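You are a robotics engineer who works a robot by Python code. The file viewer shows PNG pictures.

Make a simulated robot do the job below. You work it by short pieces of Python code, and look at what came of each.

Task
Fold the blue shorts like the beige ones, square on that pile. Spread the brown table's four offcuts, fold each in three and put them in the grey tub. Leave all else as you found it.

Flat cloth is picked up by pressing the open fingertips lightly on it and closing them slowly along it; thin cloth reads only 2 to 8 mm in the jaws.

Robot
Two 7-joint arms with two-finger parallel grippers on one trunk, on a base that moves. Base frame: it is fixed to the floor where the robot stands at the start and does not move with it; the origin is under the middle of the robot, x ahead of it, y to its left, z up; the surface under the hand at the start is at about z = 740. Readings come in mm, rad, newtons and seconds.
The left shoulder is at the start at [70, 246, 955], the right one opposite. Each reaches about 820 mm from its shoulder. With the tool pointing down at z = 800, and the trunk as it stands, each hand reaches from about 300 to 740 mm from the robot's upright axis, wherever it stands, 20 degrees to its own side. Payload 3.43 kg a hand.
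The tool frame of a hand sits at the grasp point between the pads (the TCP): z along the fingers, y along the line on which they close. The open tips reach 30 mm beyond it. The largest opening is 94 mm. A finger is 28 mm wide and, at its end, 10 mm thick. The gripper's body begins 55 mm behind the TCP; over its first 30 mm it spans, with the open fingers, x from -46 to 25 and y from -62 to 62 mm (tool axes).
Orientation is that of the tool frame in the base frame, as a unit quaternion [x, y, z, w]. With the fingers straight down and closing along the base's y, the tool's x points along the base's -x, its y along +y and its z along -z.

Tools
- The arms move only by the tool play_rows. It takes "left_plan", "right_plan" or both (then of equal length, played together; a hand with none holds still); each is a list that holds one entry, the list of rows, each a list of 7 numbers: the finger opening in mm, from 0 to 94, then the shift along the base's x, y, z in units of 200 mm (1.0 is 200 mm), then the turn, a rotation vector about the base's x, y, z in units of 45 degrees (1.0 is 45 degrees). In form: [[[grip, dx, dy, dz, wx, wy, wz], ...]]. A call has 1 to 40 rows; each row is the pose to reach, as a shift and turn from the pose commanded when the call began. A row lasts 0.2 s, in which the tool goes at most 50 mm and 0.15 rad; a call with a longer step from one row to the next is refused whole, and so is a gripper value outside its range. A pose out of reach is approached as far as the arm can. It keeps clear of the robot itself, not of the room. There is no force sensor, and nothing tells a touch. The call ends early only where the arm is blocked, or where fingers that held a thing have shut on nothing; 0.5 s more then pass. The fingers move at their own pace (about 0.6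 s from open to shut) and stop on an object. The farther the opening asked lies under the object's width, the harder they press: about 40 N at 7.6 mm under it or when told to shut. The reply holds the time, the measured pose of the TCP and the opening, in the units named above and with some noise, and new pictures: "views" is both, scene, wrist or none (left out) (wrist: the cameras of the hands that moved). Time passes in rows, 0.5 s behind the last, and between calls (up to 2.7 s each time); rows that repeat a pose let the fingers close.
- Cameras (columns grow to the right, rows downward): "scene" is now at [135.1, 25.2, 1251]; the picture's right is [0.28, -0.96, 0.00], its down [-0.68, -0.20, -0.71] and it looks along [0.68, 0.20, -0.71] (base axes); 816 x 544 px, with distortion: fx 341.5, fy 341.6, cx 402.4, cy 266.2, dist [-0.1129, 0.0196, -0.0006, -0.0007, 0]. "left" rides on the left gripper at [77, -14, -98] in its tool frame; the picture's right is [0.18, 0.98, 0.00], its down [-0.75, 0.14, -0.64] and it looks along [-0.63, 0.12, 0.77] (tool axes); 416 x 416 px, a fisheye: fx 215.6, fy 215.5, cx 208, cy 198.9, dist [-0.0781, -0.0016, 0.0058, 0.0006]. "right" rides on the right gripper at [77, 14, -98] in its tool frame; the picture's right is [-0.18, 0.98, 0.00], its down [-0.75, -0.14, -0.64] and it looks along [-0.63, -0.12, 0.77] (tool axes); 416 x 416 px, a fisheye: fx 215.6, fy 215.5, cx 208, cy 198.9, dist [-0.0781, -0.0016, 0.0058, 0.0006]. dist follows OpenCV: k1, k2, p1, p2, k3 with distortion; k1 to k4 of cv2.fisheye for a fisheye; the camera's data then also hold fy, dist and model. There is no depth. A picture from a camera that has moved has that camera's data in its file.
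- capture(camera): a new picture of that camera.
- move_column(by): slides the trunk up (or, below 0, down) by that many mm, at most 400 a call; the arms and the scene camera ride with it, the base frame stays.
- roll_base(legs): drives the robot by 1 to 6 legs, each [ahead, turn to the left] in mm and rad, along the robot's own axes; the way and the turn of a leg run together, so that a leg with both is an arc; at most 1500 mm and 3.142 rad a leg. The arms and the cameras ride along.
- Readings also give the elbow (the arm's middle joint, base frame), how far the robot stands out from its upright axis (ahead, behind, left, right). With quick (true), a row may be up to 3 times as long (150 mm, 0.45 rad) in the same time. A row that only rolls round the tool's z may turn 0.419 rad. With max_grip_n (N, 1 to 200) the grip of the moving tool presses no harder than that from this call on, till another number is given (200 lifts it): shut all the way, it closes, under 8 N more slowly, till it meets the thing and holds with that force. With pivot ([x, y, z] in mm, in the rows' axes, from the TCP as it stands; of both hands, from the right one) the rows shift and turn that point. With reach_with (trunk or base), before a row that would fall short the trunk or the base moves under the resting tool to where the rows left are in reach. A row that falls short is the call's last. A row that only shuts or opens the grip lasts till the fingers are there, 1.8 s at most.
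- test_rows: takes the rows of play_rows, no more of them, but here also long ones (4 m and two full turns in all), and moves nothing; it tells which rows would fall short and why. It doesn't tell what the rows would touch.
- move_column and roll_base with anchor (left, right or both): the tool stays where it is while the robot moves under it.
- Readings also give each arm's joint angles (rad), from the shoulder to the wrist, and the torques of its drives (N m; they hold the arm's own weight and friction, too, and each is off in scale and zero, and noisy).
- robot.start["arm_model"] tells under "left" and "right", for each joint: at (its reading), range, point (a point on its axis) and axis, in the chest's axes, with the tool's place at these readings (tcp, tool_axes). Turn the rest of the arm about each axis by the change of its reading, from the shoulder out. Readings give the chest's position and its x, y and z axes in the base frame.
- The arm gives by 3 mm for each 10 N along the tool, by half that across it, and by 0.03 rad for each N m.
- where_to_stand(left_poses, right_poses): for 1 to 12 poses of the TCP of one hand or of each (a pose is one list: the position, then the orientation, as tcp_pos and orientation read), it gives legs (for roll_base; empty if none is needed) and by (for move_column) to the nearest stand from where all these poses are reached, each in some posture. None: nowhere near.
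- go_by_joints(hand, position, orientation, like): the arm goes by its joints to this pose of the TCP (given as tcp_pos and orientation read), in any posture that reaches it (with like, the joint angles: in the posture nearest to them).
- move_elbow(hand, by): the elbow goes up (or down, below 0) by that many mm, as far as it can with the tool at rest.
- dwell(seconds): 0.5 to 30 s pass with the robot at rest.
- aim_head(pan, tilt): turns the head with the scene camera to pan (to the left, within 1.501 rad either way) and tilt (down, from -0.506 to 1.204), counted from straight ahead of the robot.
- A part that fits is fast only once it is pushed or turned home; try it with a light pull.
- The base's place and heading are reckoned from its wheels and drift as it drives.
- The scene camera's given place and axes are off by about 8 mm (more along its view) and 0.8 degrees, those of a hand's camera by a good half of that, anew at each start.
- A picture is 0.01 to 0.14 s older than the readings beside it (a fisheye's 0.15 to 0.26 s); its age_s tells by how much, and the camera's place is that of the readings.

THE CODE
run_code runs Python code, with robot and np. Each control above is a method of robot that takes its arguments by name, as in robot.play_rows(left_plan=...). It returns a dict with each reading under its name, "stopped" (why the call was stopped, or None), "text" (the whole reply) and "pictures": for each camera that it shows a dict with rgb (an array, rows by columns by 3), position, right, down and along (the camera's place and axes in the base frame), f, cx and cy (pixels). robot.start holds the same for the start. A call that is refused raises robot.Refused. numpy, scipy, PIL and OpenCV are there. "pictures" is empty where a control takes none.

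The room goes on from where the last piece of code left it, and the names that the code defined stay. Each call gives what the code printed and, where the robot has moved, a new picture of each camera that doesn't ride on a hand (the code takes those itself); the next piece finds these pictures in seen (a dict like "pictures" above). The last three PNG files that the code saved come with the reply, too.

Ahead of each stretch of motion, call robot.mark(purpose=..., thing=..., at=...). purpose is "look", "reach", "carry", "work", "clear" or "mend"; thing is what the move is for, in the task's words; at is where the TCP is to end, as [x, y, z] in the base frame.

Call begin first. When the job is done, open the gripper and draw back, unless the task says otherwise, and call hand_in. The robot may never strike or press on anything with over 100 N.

Request:
begin()

```text
The code runs in /workdir/runs/start0.
clock: 0.0
left_tcp_pos: [389.1, 256.5, 923.3]
left_orientation: [0.0, 1.0, 0.0, 0.0]
left_grip_width: 94.0
left_joint angles: [2.831, 1.026, 0.682, 2.131, 1.573, 1.873, -2.918]
left_joint torques: [9.62, -5.37, 5.95, -4.11, -0.01, 0.04, 0.01]
left_elbow: [143.0, 484.0, 1106.0]
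right_tcp_pos: [348.1, -84.5, 943.6]
right_orientation: [-0.001, 1.0, 0.0, 0.001]
right_grip_width: 94.0
right_joint angles: [2.625, 0.599, 1.096, 2.086, -0.232, -1.676, 1.702]
right_joint torques: [11.29, -0.92, 3.92, -4.67, -0.03, 0.05, -0.07]
right_elbow: [207.0, -388.0, 1169.0]
trunk travel left (down, up): [-535.0, 305.0]
robot x, y, heading: [-0.6, -0.7, 0.001]
stands out: [440.0, 270.0, 560.0, 460.0]
chest position: [0.1, 0.1, 954.9]
chest axes: [[1.0, 0.0, -0.0001], [0.0, 1.0, -0.0001], [0.0001, 0.0001, 1.0]]
head pan, tilt: [0.286, 0.787]
at 0 s; pictures: scene
```

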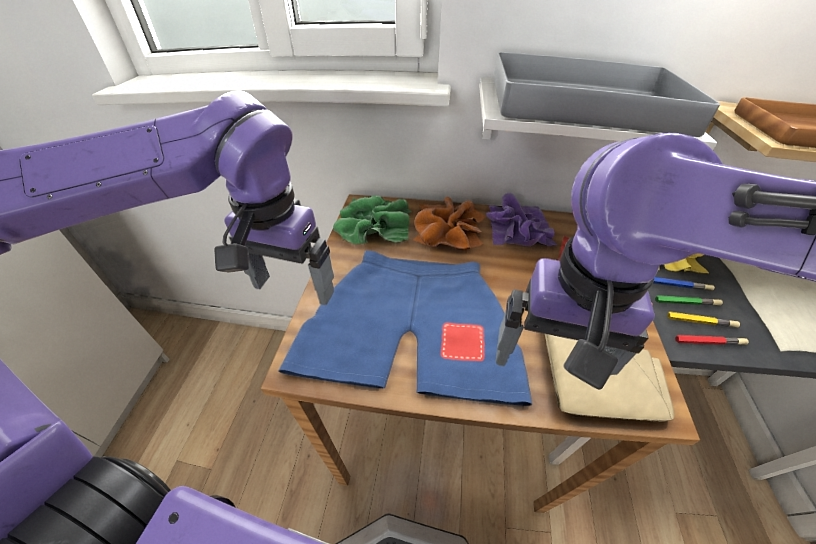

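```python
import json, pickle
from PIL import Image
print(robot.start.keys())
for k,v in robot.start.items():
    if k not in('pictures',): print(k, v)
pics={}
for c in ['scene','left','right']:
    r=robot.capture(camera=c)
    p=r['pictures'][c]
    pics[c]=p
    print(c,{k:v for k,v in p.items() if k!='rgb'})
    im=Image.fromarray(p['rgb'])
    im=im.resize((im.width*2,im.height*2),Image.LANCZOS)
    im.save(f'{c}0.png')
```

```text
dict_keys(['stopped', 'text', 'clock', 'left_tcp_pos', 'left_orientation', 'left_grip_width', 'left_joint angles', 'left_joint torques', 'left_elbow', 'right_tcp_pos', 'right_orientation', 'right_grip_width', 'right_joint angles', 'right_joint torques', 'right_elbow', 'trunk travel left (down, up)', 'robot x, y, heading', 'stands out', 'chest position', 'chest axes', 'head pan, tilt', 'pictures', 'arm_model'])
stopped None
text clock: 0.0
left_tcp_pos: [389.1, 256.5, 923.3]
left_orientation: [0.0, 1.0, 0.0, 0.0]
left_grip_width: 94.0
left_joint angles: [2.831, 1.026, 0.682, 2.131, 1.573, 1.873, -2.918]
left_joint torques: [9.62, -5.37, 5.95, -4.11, -0.01, 0.04, 0.01]
left_elbow: [143.0, 484.0, 1106.0]
right_tcp_pos: [348.1, -84.5, 943.6]
right_orientation: [-0.001, 1.0, 0.0, 0.001]
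right_grip_width: 94.0
right_joint angles: [2.625, 0.599, 1.096, 2.086, -0.232, -1.676, 1.702]
right_joint torques: [11.29, -0.92, 3.92, -4.67, -0.03, 0.05, -0.07]
right_elbow: [207.0, -388.0, 1169.0]
trunk travel left (down, up): [-535.0, 305.0]
robot x, y, heading: [-0.6, -0.7, 0.001]
stands out: [440.0, 270.0, 560.0, 460.0]
chest position: [0.1, 0.1, 954.9]
chest axes: [[1.0, 0.0, -0.0001], [0.0, 1.0, -0.0001], [0.0001, 0.0001, 1.0]]
head pan, tilt: [0.286, 0.787]
clock 0.0
left_tcp_pos [389.1, 256.5, 923.3]
left_orientation [0.0, 1.0, 0.0, 0.0]
left_grip_width 94.0
left_joint angles [2.831, 1.026, 0.682, 2.131, 1.573, 1.873, -2.918]
left_joint torques [9.62, -5.37, 5.95, -4.11, -0.01, 0.04, 0.01]
left_elbow [143.0, 484.0, 1106.0]
right_tcp_pos [348.1, -84.5, 943.6]
right_orientation [-0.001, 1.0, 0.0, 0.001]
right_grip_width 94.0
right_joint angles [2.625, 0.599, 1.096, 2.086, -0.232, -1.676, 1.702]
right_joint torques [11.29, -0.92, 3.92, -4.67, -0.03, 0.05, -0.07]
right_elbow [207.0, -388.0, 1169.0]
trunk travel left (down, up) [-535.0, 305.0]
robot x, y, heading [-0.6, -0.7, 0.001]
stands out [440.0, 270.0, 560.0, 460.0]
chest position [0.1, 0.1, 954.9]
chest axes [[1.0, 0.0, -0.0001], [0.0, 1.0, -0.0001], [0.0001, 0.0001, 1.0]]
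head pan, tilt [0.286, 0.787]
arm_model {'left': {'at': [2.83075, 1.02678, 0.68225, 2.13035, 1.57289, 1.87274, -2.91871], 'range': [[-1.15192, 2.96706], [-0.40143, 2.56563], [-2.56563, 2.56563], [0.03491, 2.51327], [-2.86234, 2.86234], [-2.86234, 2.86234], [-3.00197, 3.00197]], 'point': [[69.9, 177.0, 0.1], [69.9, 246.2, 0.1], [83.7, 320.5, 42.9], [142.6, 484.2, 151.0], [233.8, 422.4, 164.8], [388.9, 256.2, 158.6], [388.9, 256.2, 103.6]], 'axis': [[0.0, -1.0, -0.0001], [-0.9521, 0.0, 0.3057], [-0.1582, -0.8556, -0.4929], [0.3974, 0.4018, -0.825], [-0.682, 0.7308, 0.0274], [0.1912, 0.844, 0.501], [-0.0006, -0.0009, 1.0]], 'slides': [False, False, False, False, False, False, False], 'tcp': [389.0, 256.3, -31.4], 'tool_axes': [[-1.0, 0.0001, -0.0006], [0.0001, 1.0, 0.0009], [0.0006, 0.0009, -1.0]]}, 'right': {'at': [2.62463, 0.59882, 1.09659, 2.08532, -0.23248, -1.67569, 1.70135], 'range': [[-1.15192, 2.96706], [-0.40143, 2.56563], [-2.56563, 2.56563], [0.03491, 2.51327], [-2.86234, 2.86234], [-2.86234, 2.86234], [-3.00197, 3.00197]], 'point': [[69.9, -177.2, 0.1], [69.9, -246.4, 0.1], [105.4, -295.3, 62.4], [207.3, -387.8, 214.2], [265.8, -293.5, 217.6], [347.8, -84.9, 178.8], [347.8, -84.8, 123.8]], 'axis': [[0.0, -1.0, -0.0001], [0.8693, 0.0, -0.4942], [0.4082, -0.5637, 0.718], [-0.6462, 0.3772, 0.6635], [0.3604, 0.9171, -0.1703], [0.8589, 0.1151, -0.499], [0.0013, 0.0009, -1.0]], 'slides': [False, False, False, False, False, False, False], 'tcp': [348.0, -84.7, -11.2], 'tool_axes': [[-1.0, -0.0022, -0.0013], [-0.0022, 1.0, 0.0009], [0.0013, 0.0009, -1.0]]}}
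scene {'position': array([ 135.1,   25.2, 1251. ]), 'right': array([ 2.831e-01, -9.591e-01,  1.000e-04]), 'down': array([-0.6792, -0.2006, -0.706 ]), 'along': array([ 0.6771,  0.1998, -0.7082]), 'f': 341.5, 'cx': 402.4, 'cy': 266.2, 'fy': 341.6, 'dist': array([-0.1129,  0.0196, -0.0006, -0.0007,  0.    ]), 'model': 'radial', 'age_s': 0.047}
left {'position': array([ 311.6,  242.6, 1020. ]), 'right': array([-0.1842,  0.9829,  0.0012]), 'down': array([0.7535, 0.1405, 0.6423]), 'along': array([ 0.6311,  0.1192, -0.7664]), 'f': 215.6, 'cx': 208.0, 'cy': 198.9, 'fy': 215.5, 'dist': array([-0.0781, -0.0016,  0.0058,  0.0006]), 'model': 'fisheye', 'age_s': 0.246}
right {'position': array([ 270.6,  -70.6, 1040.8]), 'right': array([0.1815, 0.9834, 0.0014]), 'down': array([ 0.7535, -0.14  ,  0.6425]), 'along': array([ 0.632 , -0.1156, -0.7664]), 'f': 215.6, 'cx': 208.0, 'cy': 198.9, 'fy': 215.5, 'dist': array([-0.0781, -0.0016,  0.0058,  0.0006]), 'model': 'fisheye', 'age_s': 0.189}
at 0 s; pictures: scene0.png, left0.png, right0.png
```

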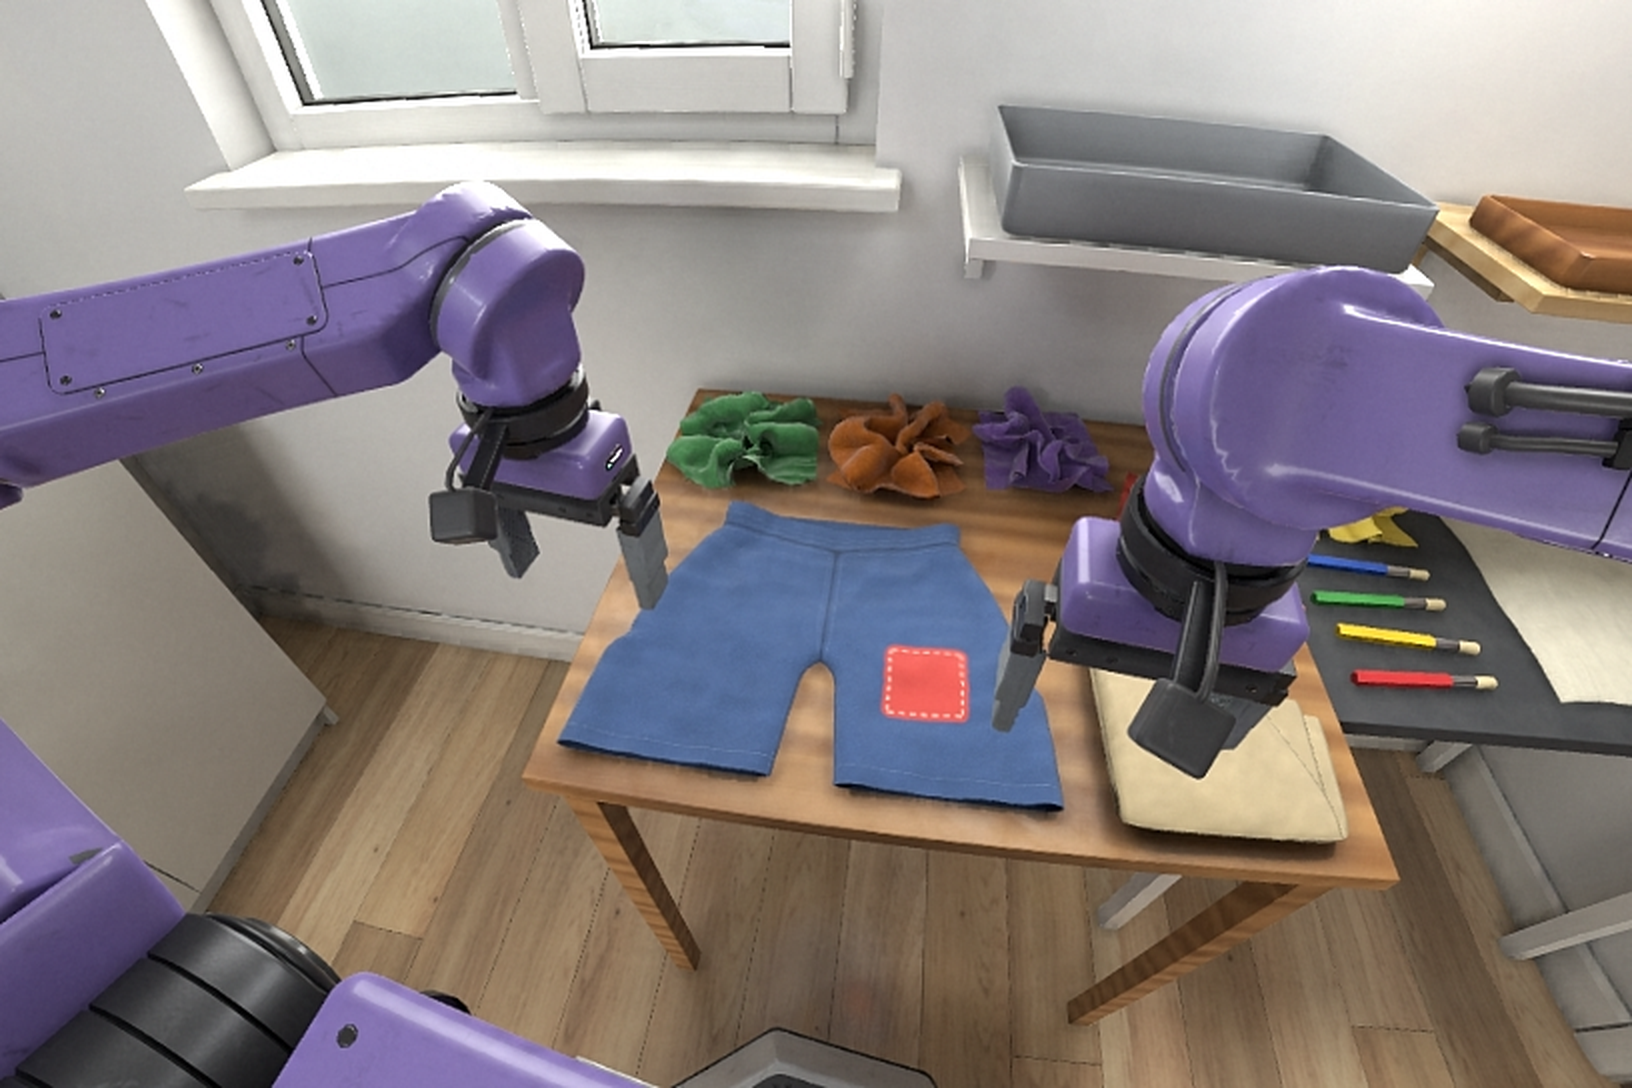

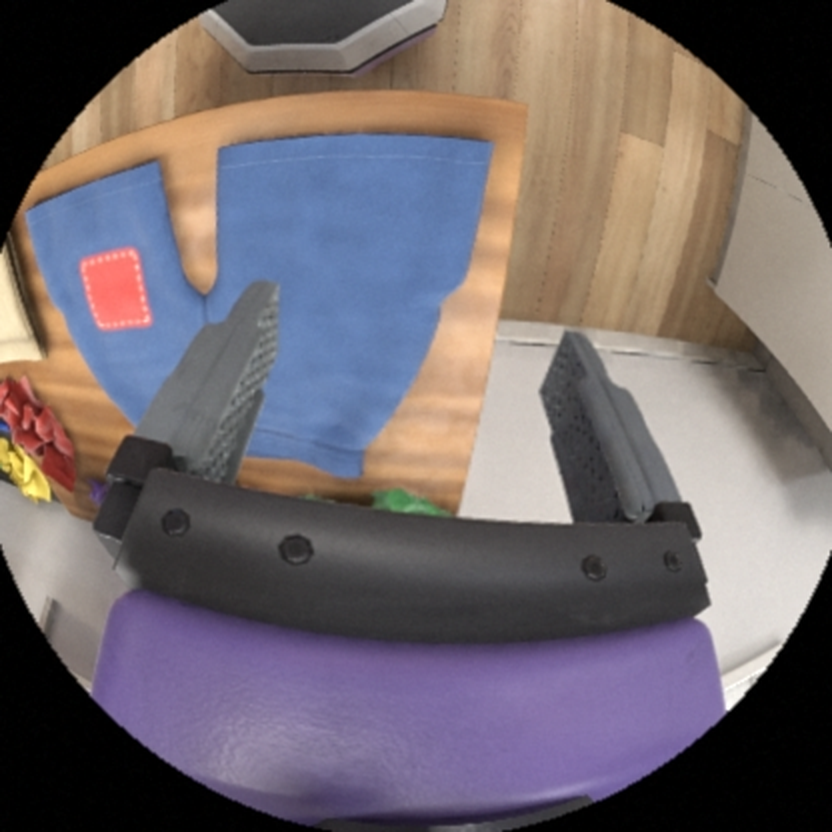

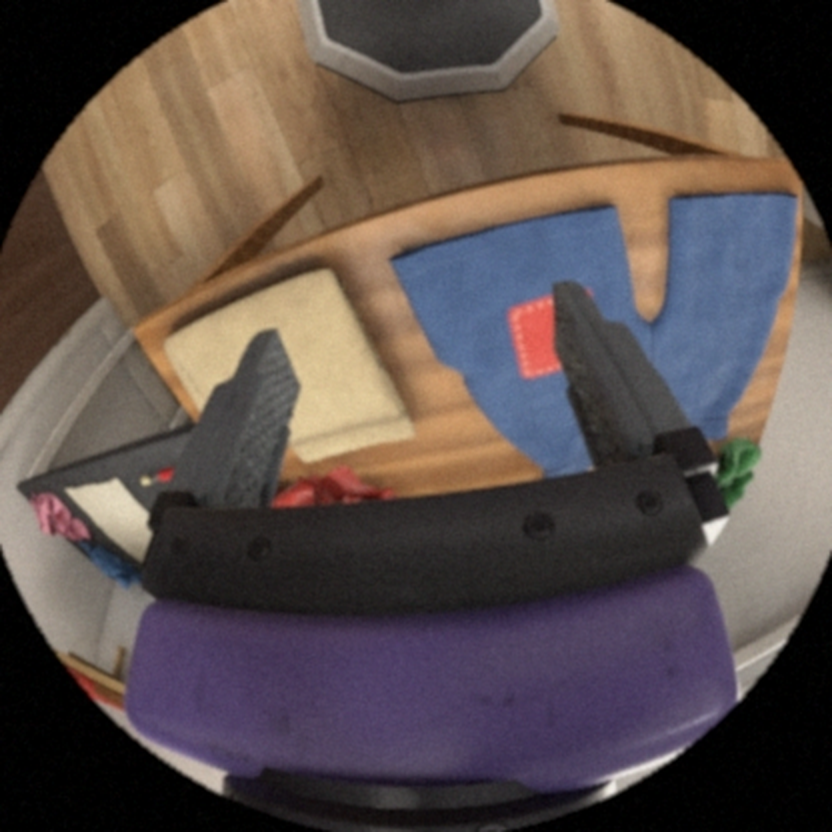

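```python
import cv2
from PIL import ImageDraw
from scipy.spatial.transform import Rotation as Rot
def proj(p,P):
    P=np.asarray(P,float); sh=P.shape[:-1]; P=P.reshape(-1,3)
    d=P-p['position']
    X=d@p['right'];Y=d@p['down'];Z=d@p['along']
    k=p['dist']
    if p['model']=='fisheye':
        r=np.hypot(X,Y); th=np.arctan2(r,Z)
        td=th*(1+k[0]*th**2+k[1]*th**4+k[2]*th**6+k[3]*th**8)
        u=p['cx']+p['f']*td*X/np.maximum(r,1e-9); v=p['cy']+p['fy']*td*Y/np.maximum(r,1e-9)
        bad=th>1.35
    else:
        x=X/np.maximum(Z,1e-6);y=Y/np.maximum(Z,1e-6);r2=x*x+y*y
        rad=1+k[0]*r2+k[1]*r2**2+k[4]*r2**3
        xd=x*rad+2*k[2]*x*y+k[3]*(r2+2*x*x); yd=y*rad+k[2]*(r2+2*y*y)+2*k[3]*x*y
        u=p['cx']+p['f']*xd; v=p['cy']+p['fy']*yd
        bad=(Z<=1)|(r2>4)
    u=np.where(bad,-1e4,u);v=np.where(bad,-1e4,v)
    return np.stack([u,v],-1).reshape(sh+(2,))
def ray(p,uv):
    uv=np.array(uv,float).reshape(-1,1,2)
    K=np.array([[p['f'],0,p['cx']],[0,p['fy'],p['cy']],[0,0,1]])
    if p['model']=='fisheye':
        n=cv2.fisheye.undistortPoints(uv,K,np.array(p['dist'],float).reshape(4,1))
    else:
        n=cv2.undistortPointsIter(uv,K,np.array(p['dist'],float),None,None,(3,100,1e-9))
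    n=n.reshape(-1,2)
    d=n[:,:1]*p['right']+n[:,1:]*p['down']+p['along']
    return d/np.linalg.norm(d,axis=1,keepdims=True)
def onz(p,uv,z=740):
    d=ray(p,uv); t=(z-p['position'][2])/d[:,2]
    return p['position']+d*t[:,None]
def tri(obs):
    A=np.zeros((3,3));b=np.zeros(3);ds=[]
    for p,uv in obs:
        d=ray(p,uv)[0];M=np.eye(3)-np.outer(d,d);A+=M;b+=M@p['position'];ds.append((M,p['position']))
    X=np.linalg.solve(A,b)
    return X,[round(float(np.linalg.norm(M@(X-c))),1) for M,c in ds]
def ortho(p,name=None,z=740,xr=(200,900),yr=(-450,550),s=1.5,grid=50,pts=None,gain=1.0):
    # picture up = +x, left = +y
    H=int((xr[1]-xr[0])*s);W=int((yr[1]-yr[0])*s)
    xs=xr[1]-(np.arange(H)+.5)/s; ys=yr[1]-(np.arange(W)+.5)/s
    Xg,Yg=np.meshgrid(xs,ys,indexing='ij')
    uv=proj(p,np.stack([Xg,Yg,np.full_like(Xg,z)],-1)).astype(np.float32)
    o=cv2.remap(p['rgb'],uv[...,0],uv[...,1],cv2.INTER_CUBIC)
    if gain!=1: o=np.clip(o.astype(float)*gain,0,255).astype(np.uint8)
    im=Image.fromarray(o)
    if grid:
        d=ImageDraw.Draw(im,'RGBA')
        for x in range(int(np.ceil(xr[0]/grid))*grid,int(xr[1])+1,grid):
            r=(xr[1]-x)*s; d.line([(0,r),(W,r)],fill=(255,255,255,60)); d.text((2,r-11),str(x),fill=(255,255,0,255))
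        for y in range(int(np.ceil(yr[0]/grid))*grid,int(yr[1])+1,grid):
            c=(yr[1]-y)*s; d.line([(c,0),(c,H)],fill=(255,255,255,60)); d.text((c+2,2),str(y),fill=(255,255,0,255))
    if pts is not None:
        d=ImageDraw.Draw(im)
        for q in pts:
            r=(xr[1]-q[0])*s;c=(yr[1]-q[1])*s; d.ellipse([c-3,r-3,c+3,r+3],outline=(255,0,255))
    if name: im.save(name)
    return im
def crop(p,box,k,name):
    im=Image.fromarray(p['rgb']).crop(box); im=im.resize((im.width*k,im.height*k),Image.LANCZOS); im.save(name); return im
ortho(pics['scene'],'o_s.png');ortho(pics['left'],'o_l.png');ortho(pics['right'],'o_r.png',gain=1.3)
```

```text
at 0 s; pictures: o_s.png, o_l.png, o_r.png
```

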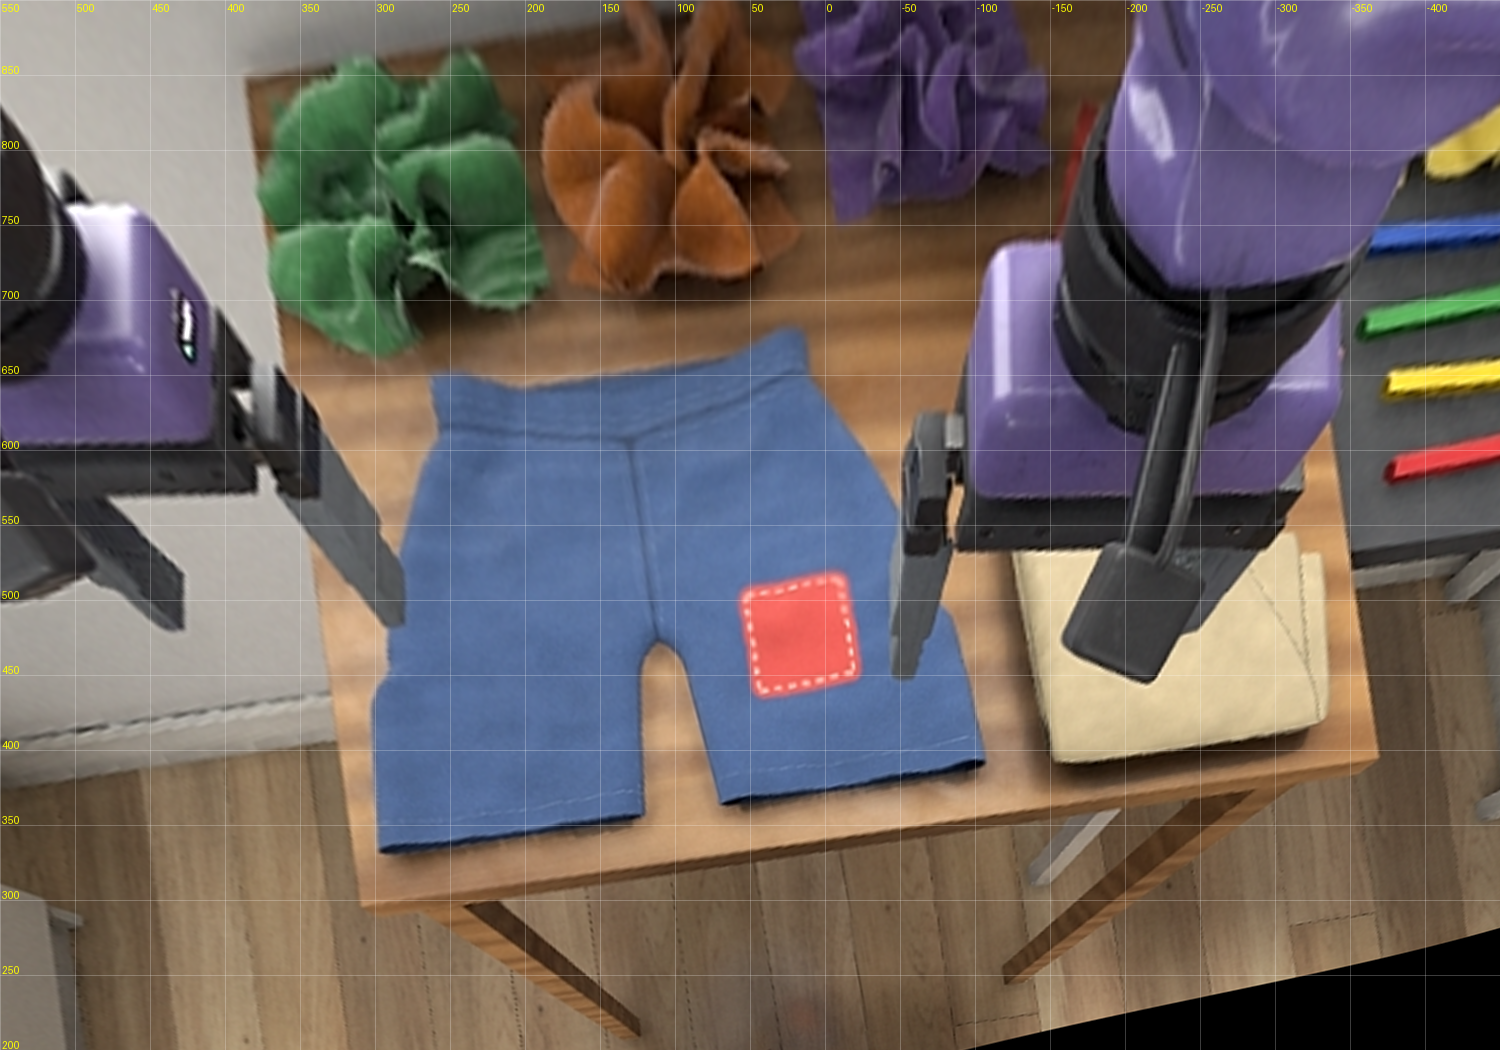

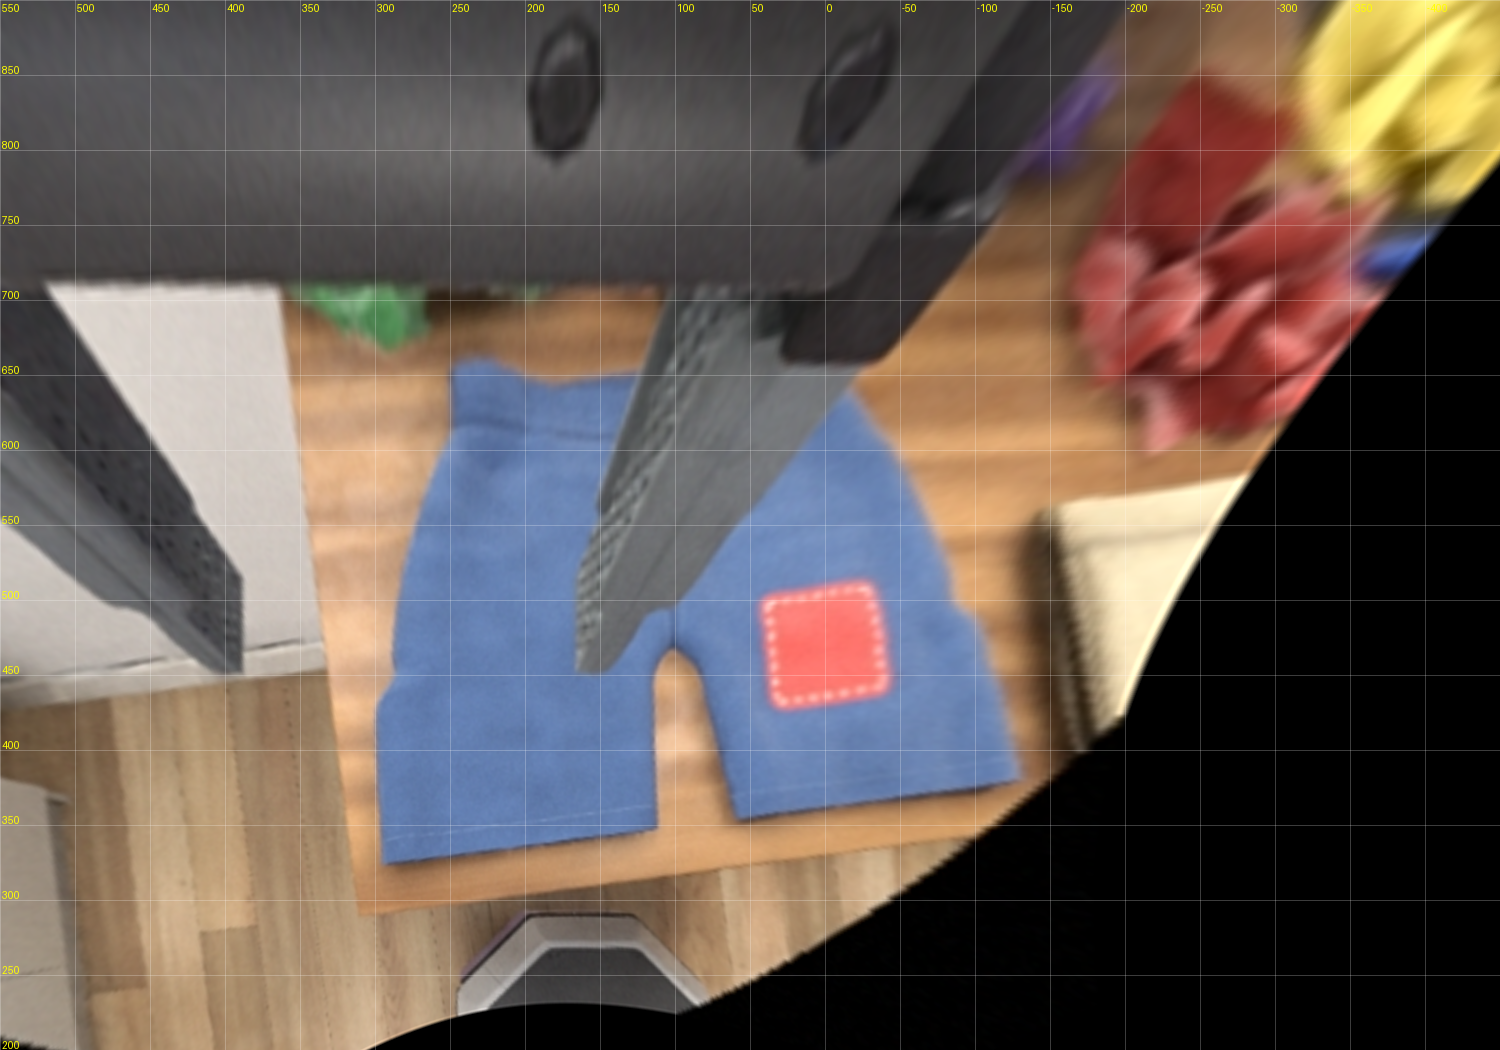

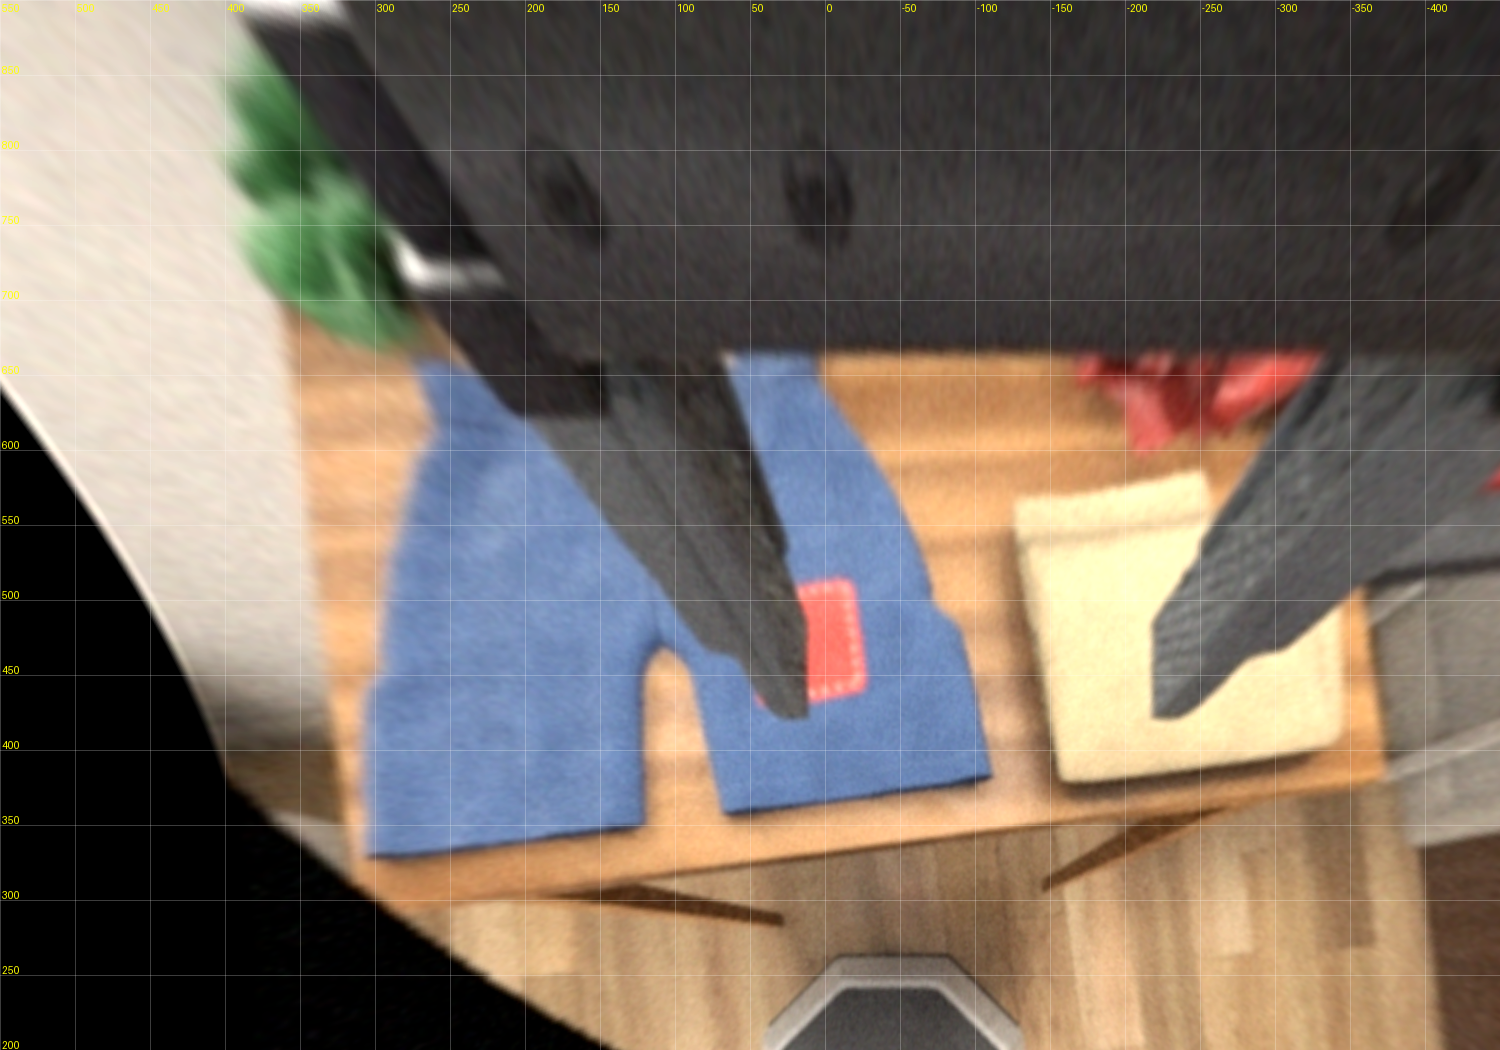

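```python
def avgcap(c,n=6):
    ps=[robot.capture(camera=c)['pictures'][c] for i in range(n)]
    p=dict(ps[-1]); p['rgb']=np.mean([q['rgb'].astype(float) for q in ps],0).round().astype(np.uint8); return p
S0=avgcap('scene');R0=avgcap('right');L0=avgcap('left')
crop(S0,(520,300,720,460),7,'a.png');crop(R0,(60,110,230,260),7,'b.png');crop(S0,(470,30,816,180),4,'c.png')
print(robot.capture(camera='scene')['text'][:200])
```

```text
taken
at 0 s; pictures: a.png, b.png, c.png
```

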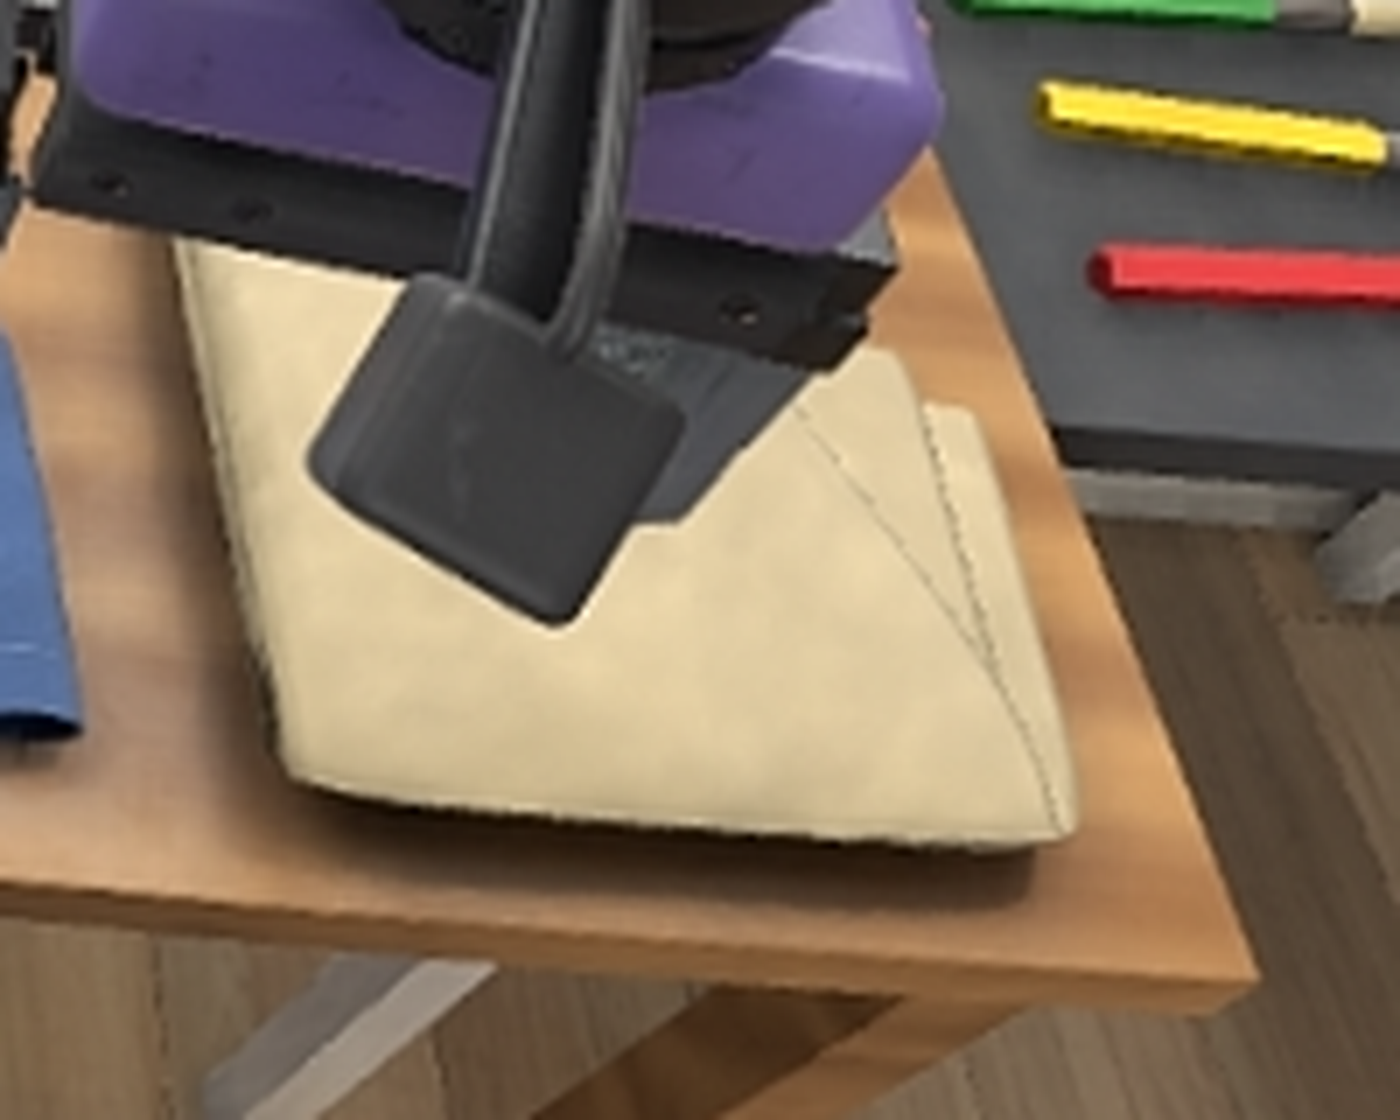

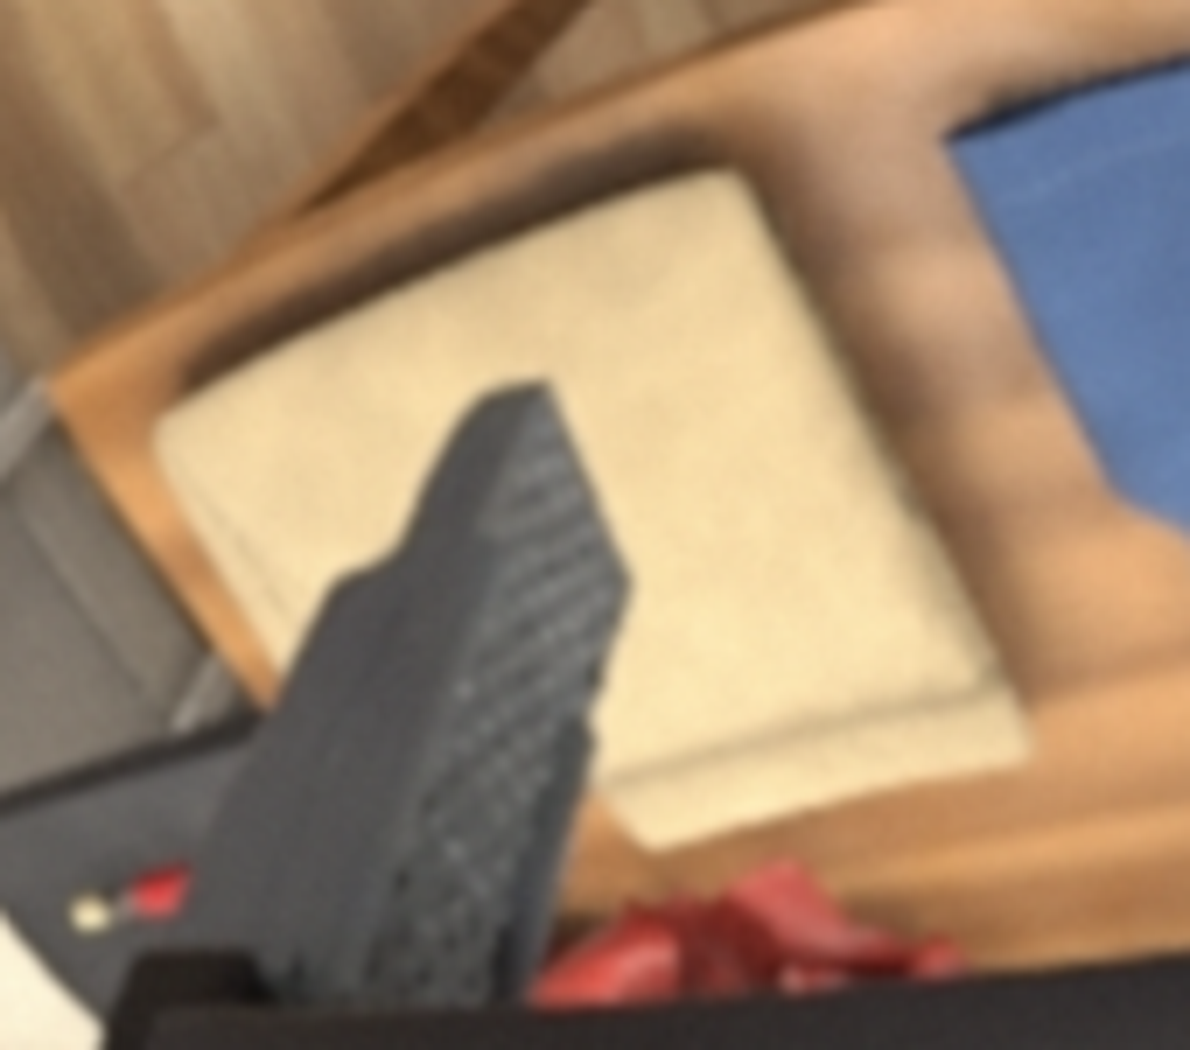

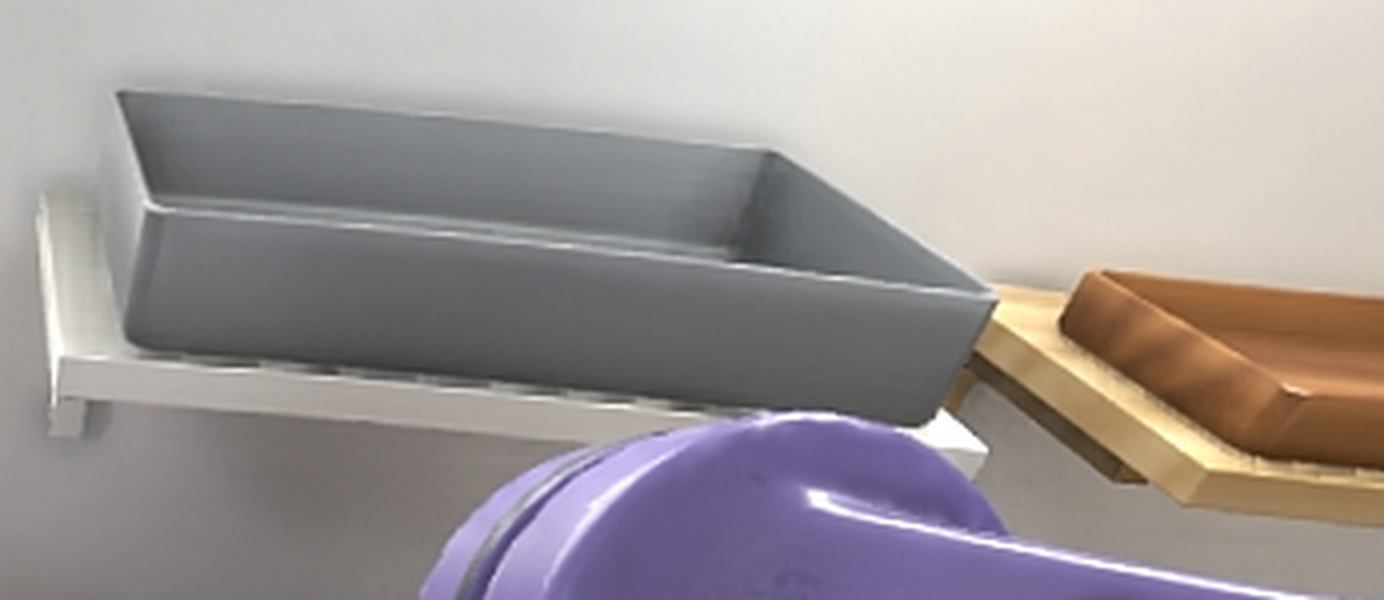

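```python
crop(S0,(250,170,560,420),5,'a.png');crop(L0,(0,30,280,270),5,'b.png');crop(R0,(180,60,416,260),6,'c.png')
print('pile NL',tri([(S0,(520+292/7,300+772/7)),(R0,(60+738/7,110+172/7))]))
print('pile NR',tri([(S0,(520+1072/7,300+832/7)),(R0,(60+158/7,110+425/7))]))
print('table FR',tri([(S0,(520+1258/7,300+978/7)),(R0,(60+48/7,110+382/7))]))
```

```text
pile NL (array([ 358.32295192, -134.41091598,  805.96168793]), [3.5, 3.5])
pile NR (array([ 382.25227712, -287.53318001,  800.72150114]), [3.6, 3.6])
table FR (array([ 372.48238226, -338.60495668,  775.90347573]), [3.7, 3.7])
at 0 s; pictures: a.png, b.png, c.png
```

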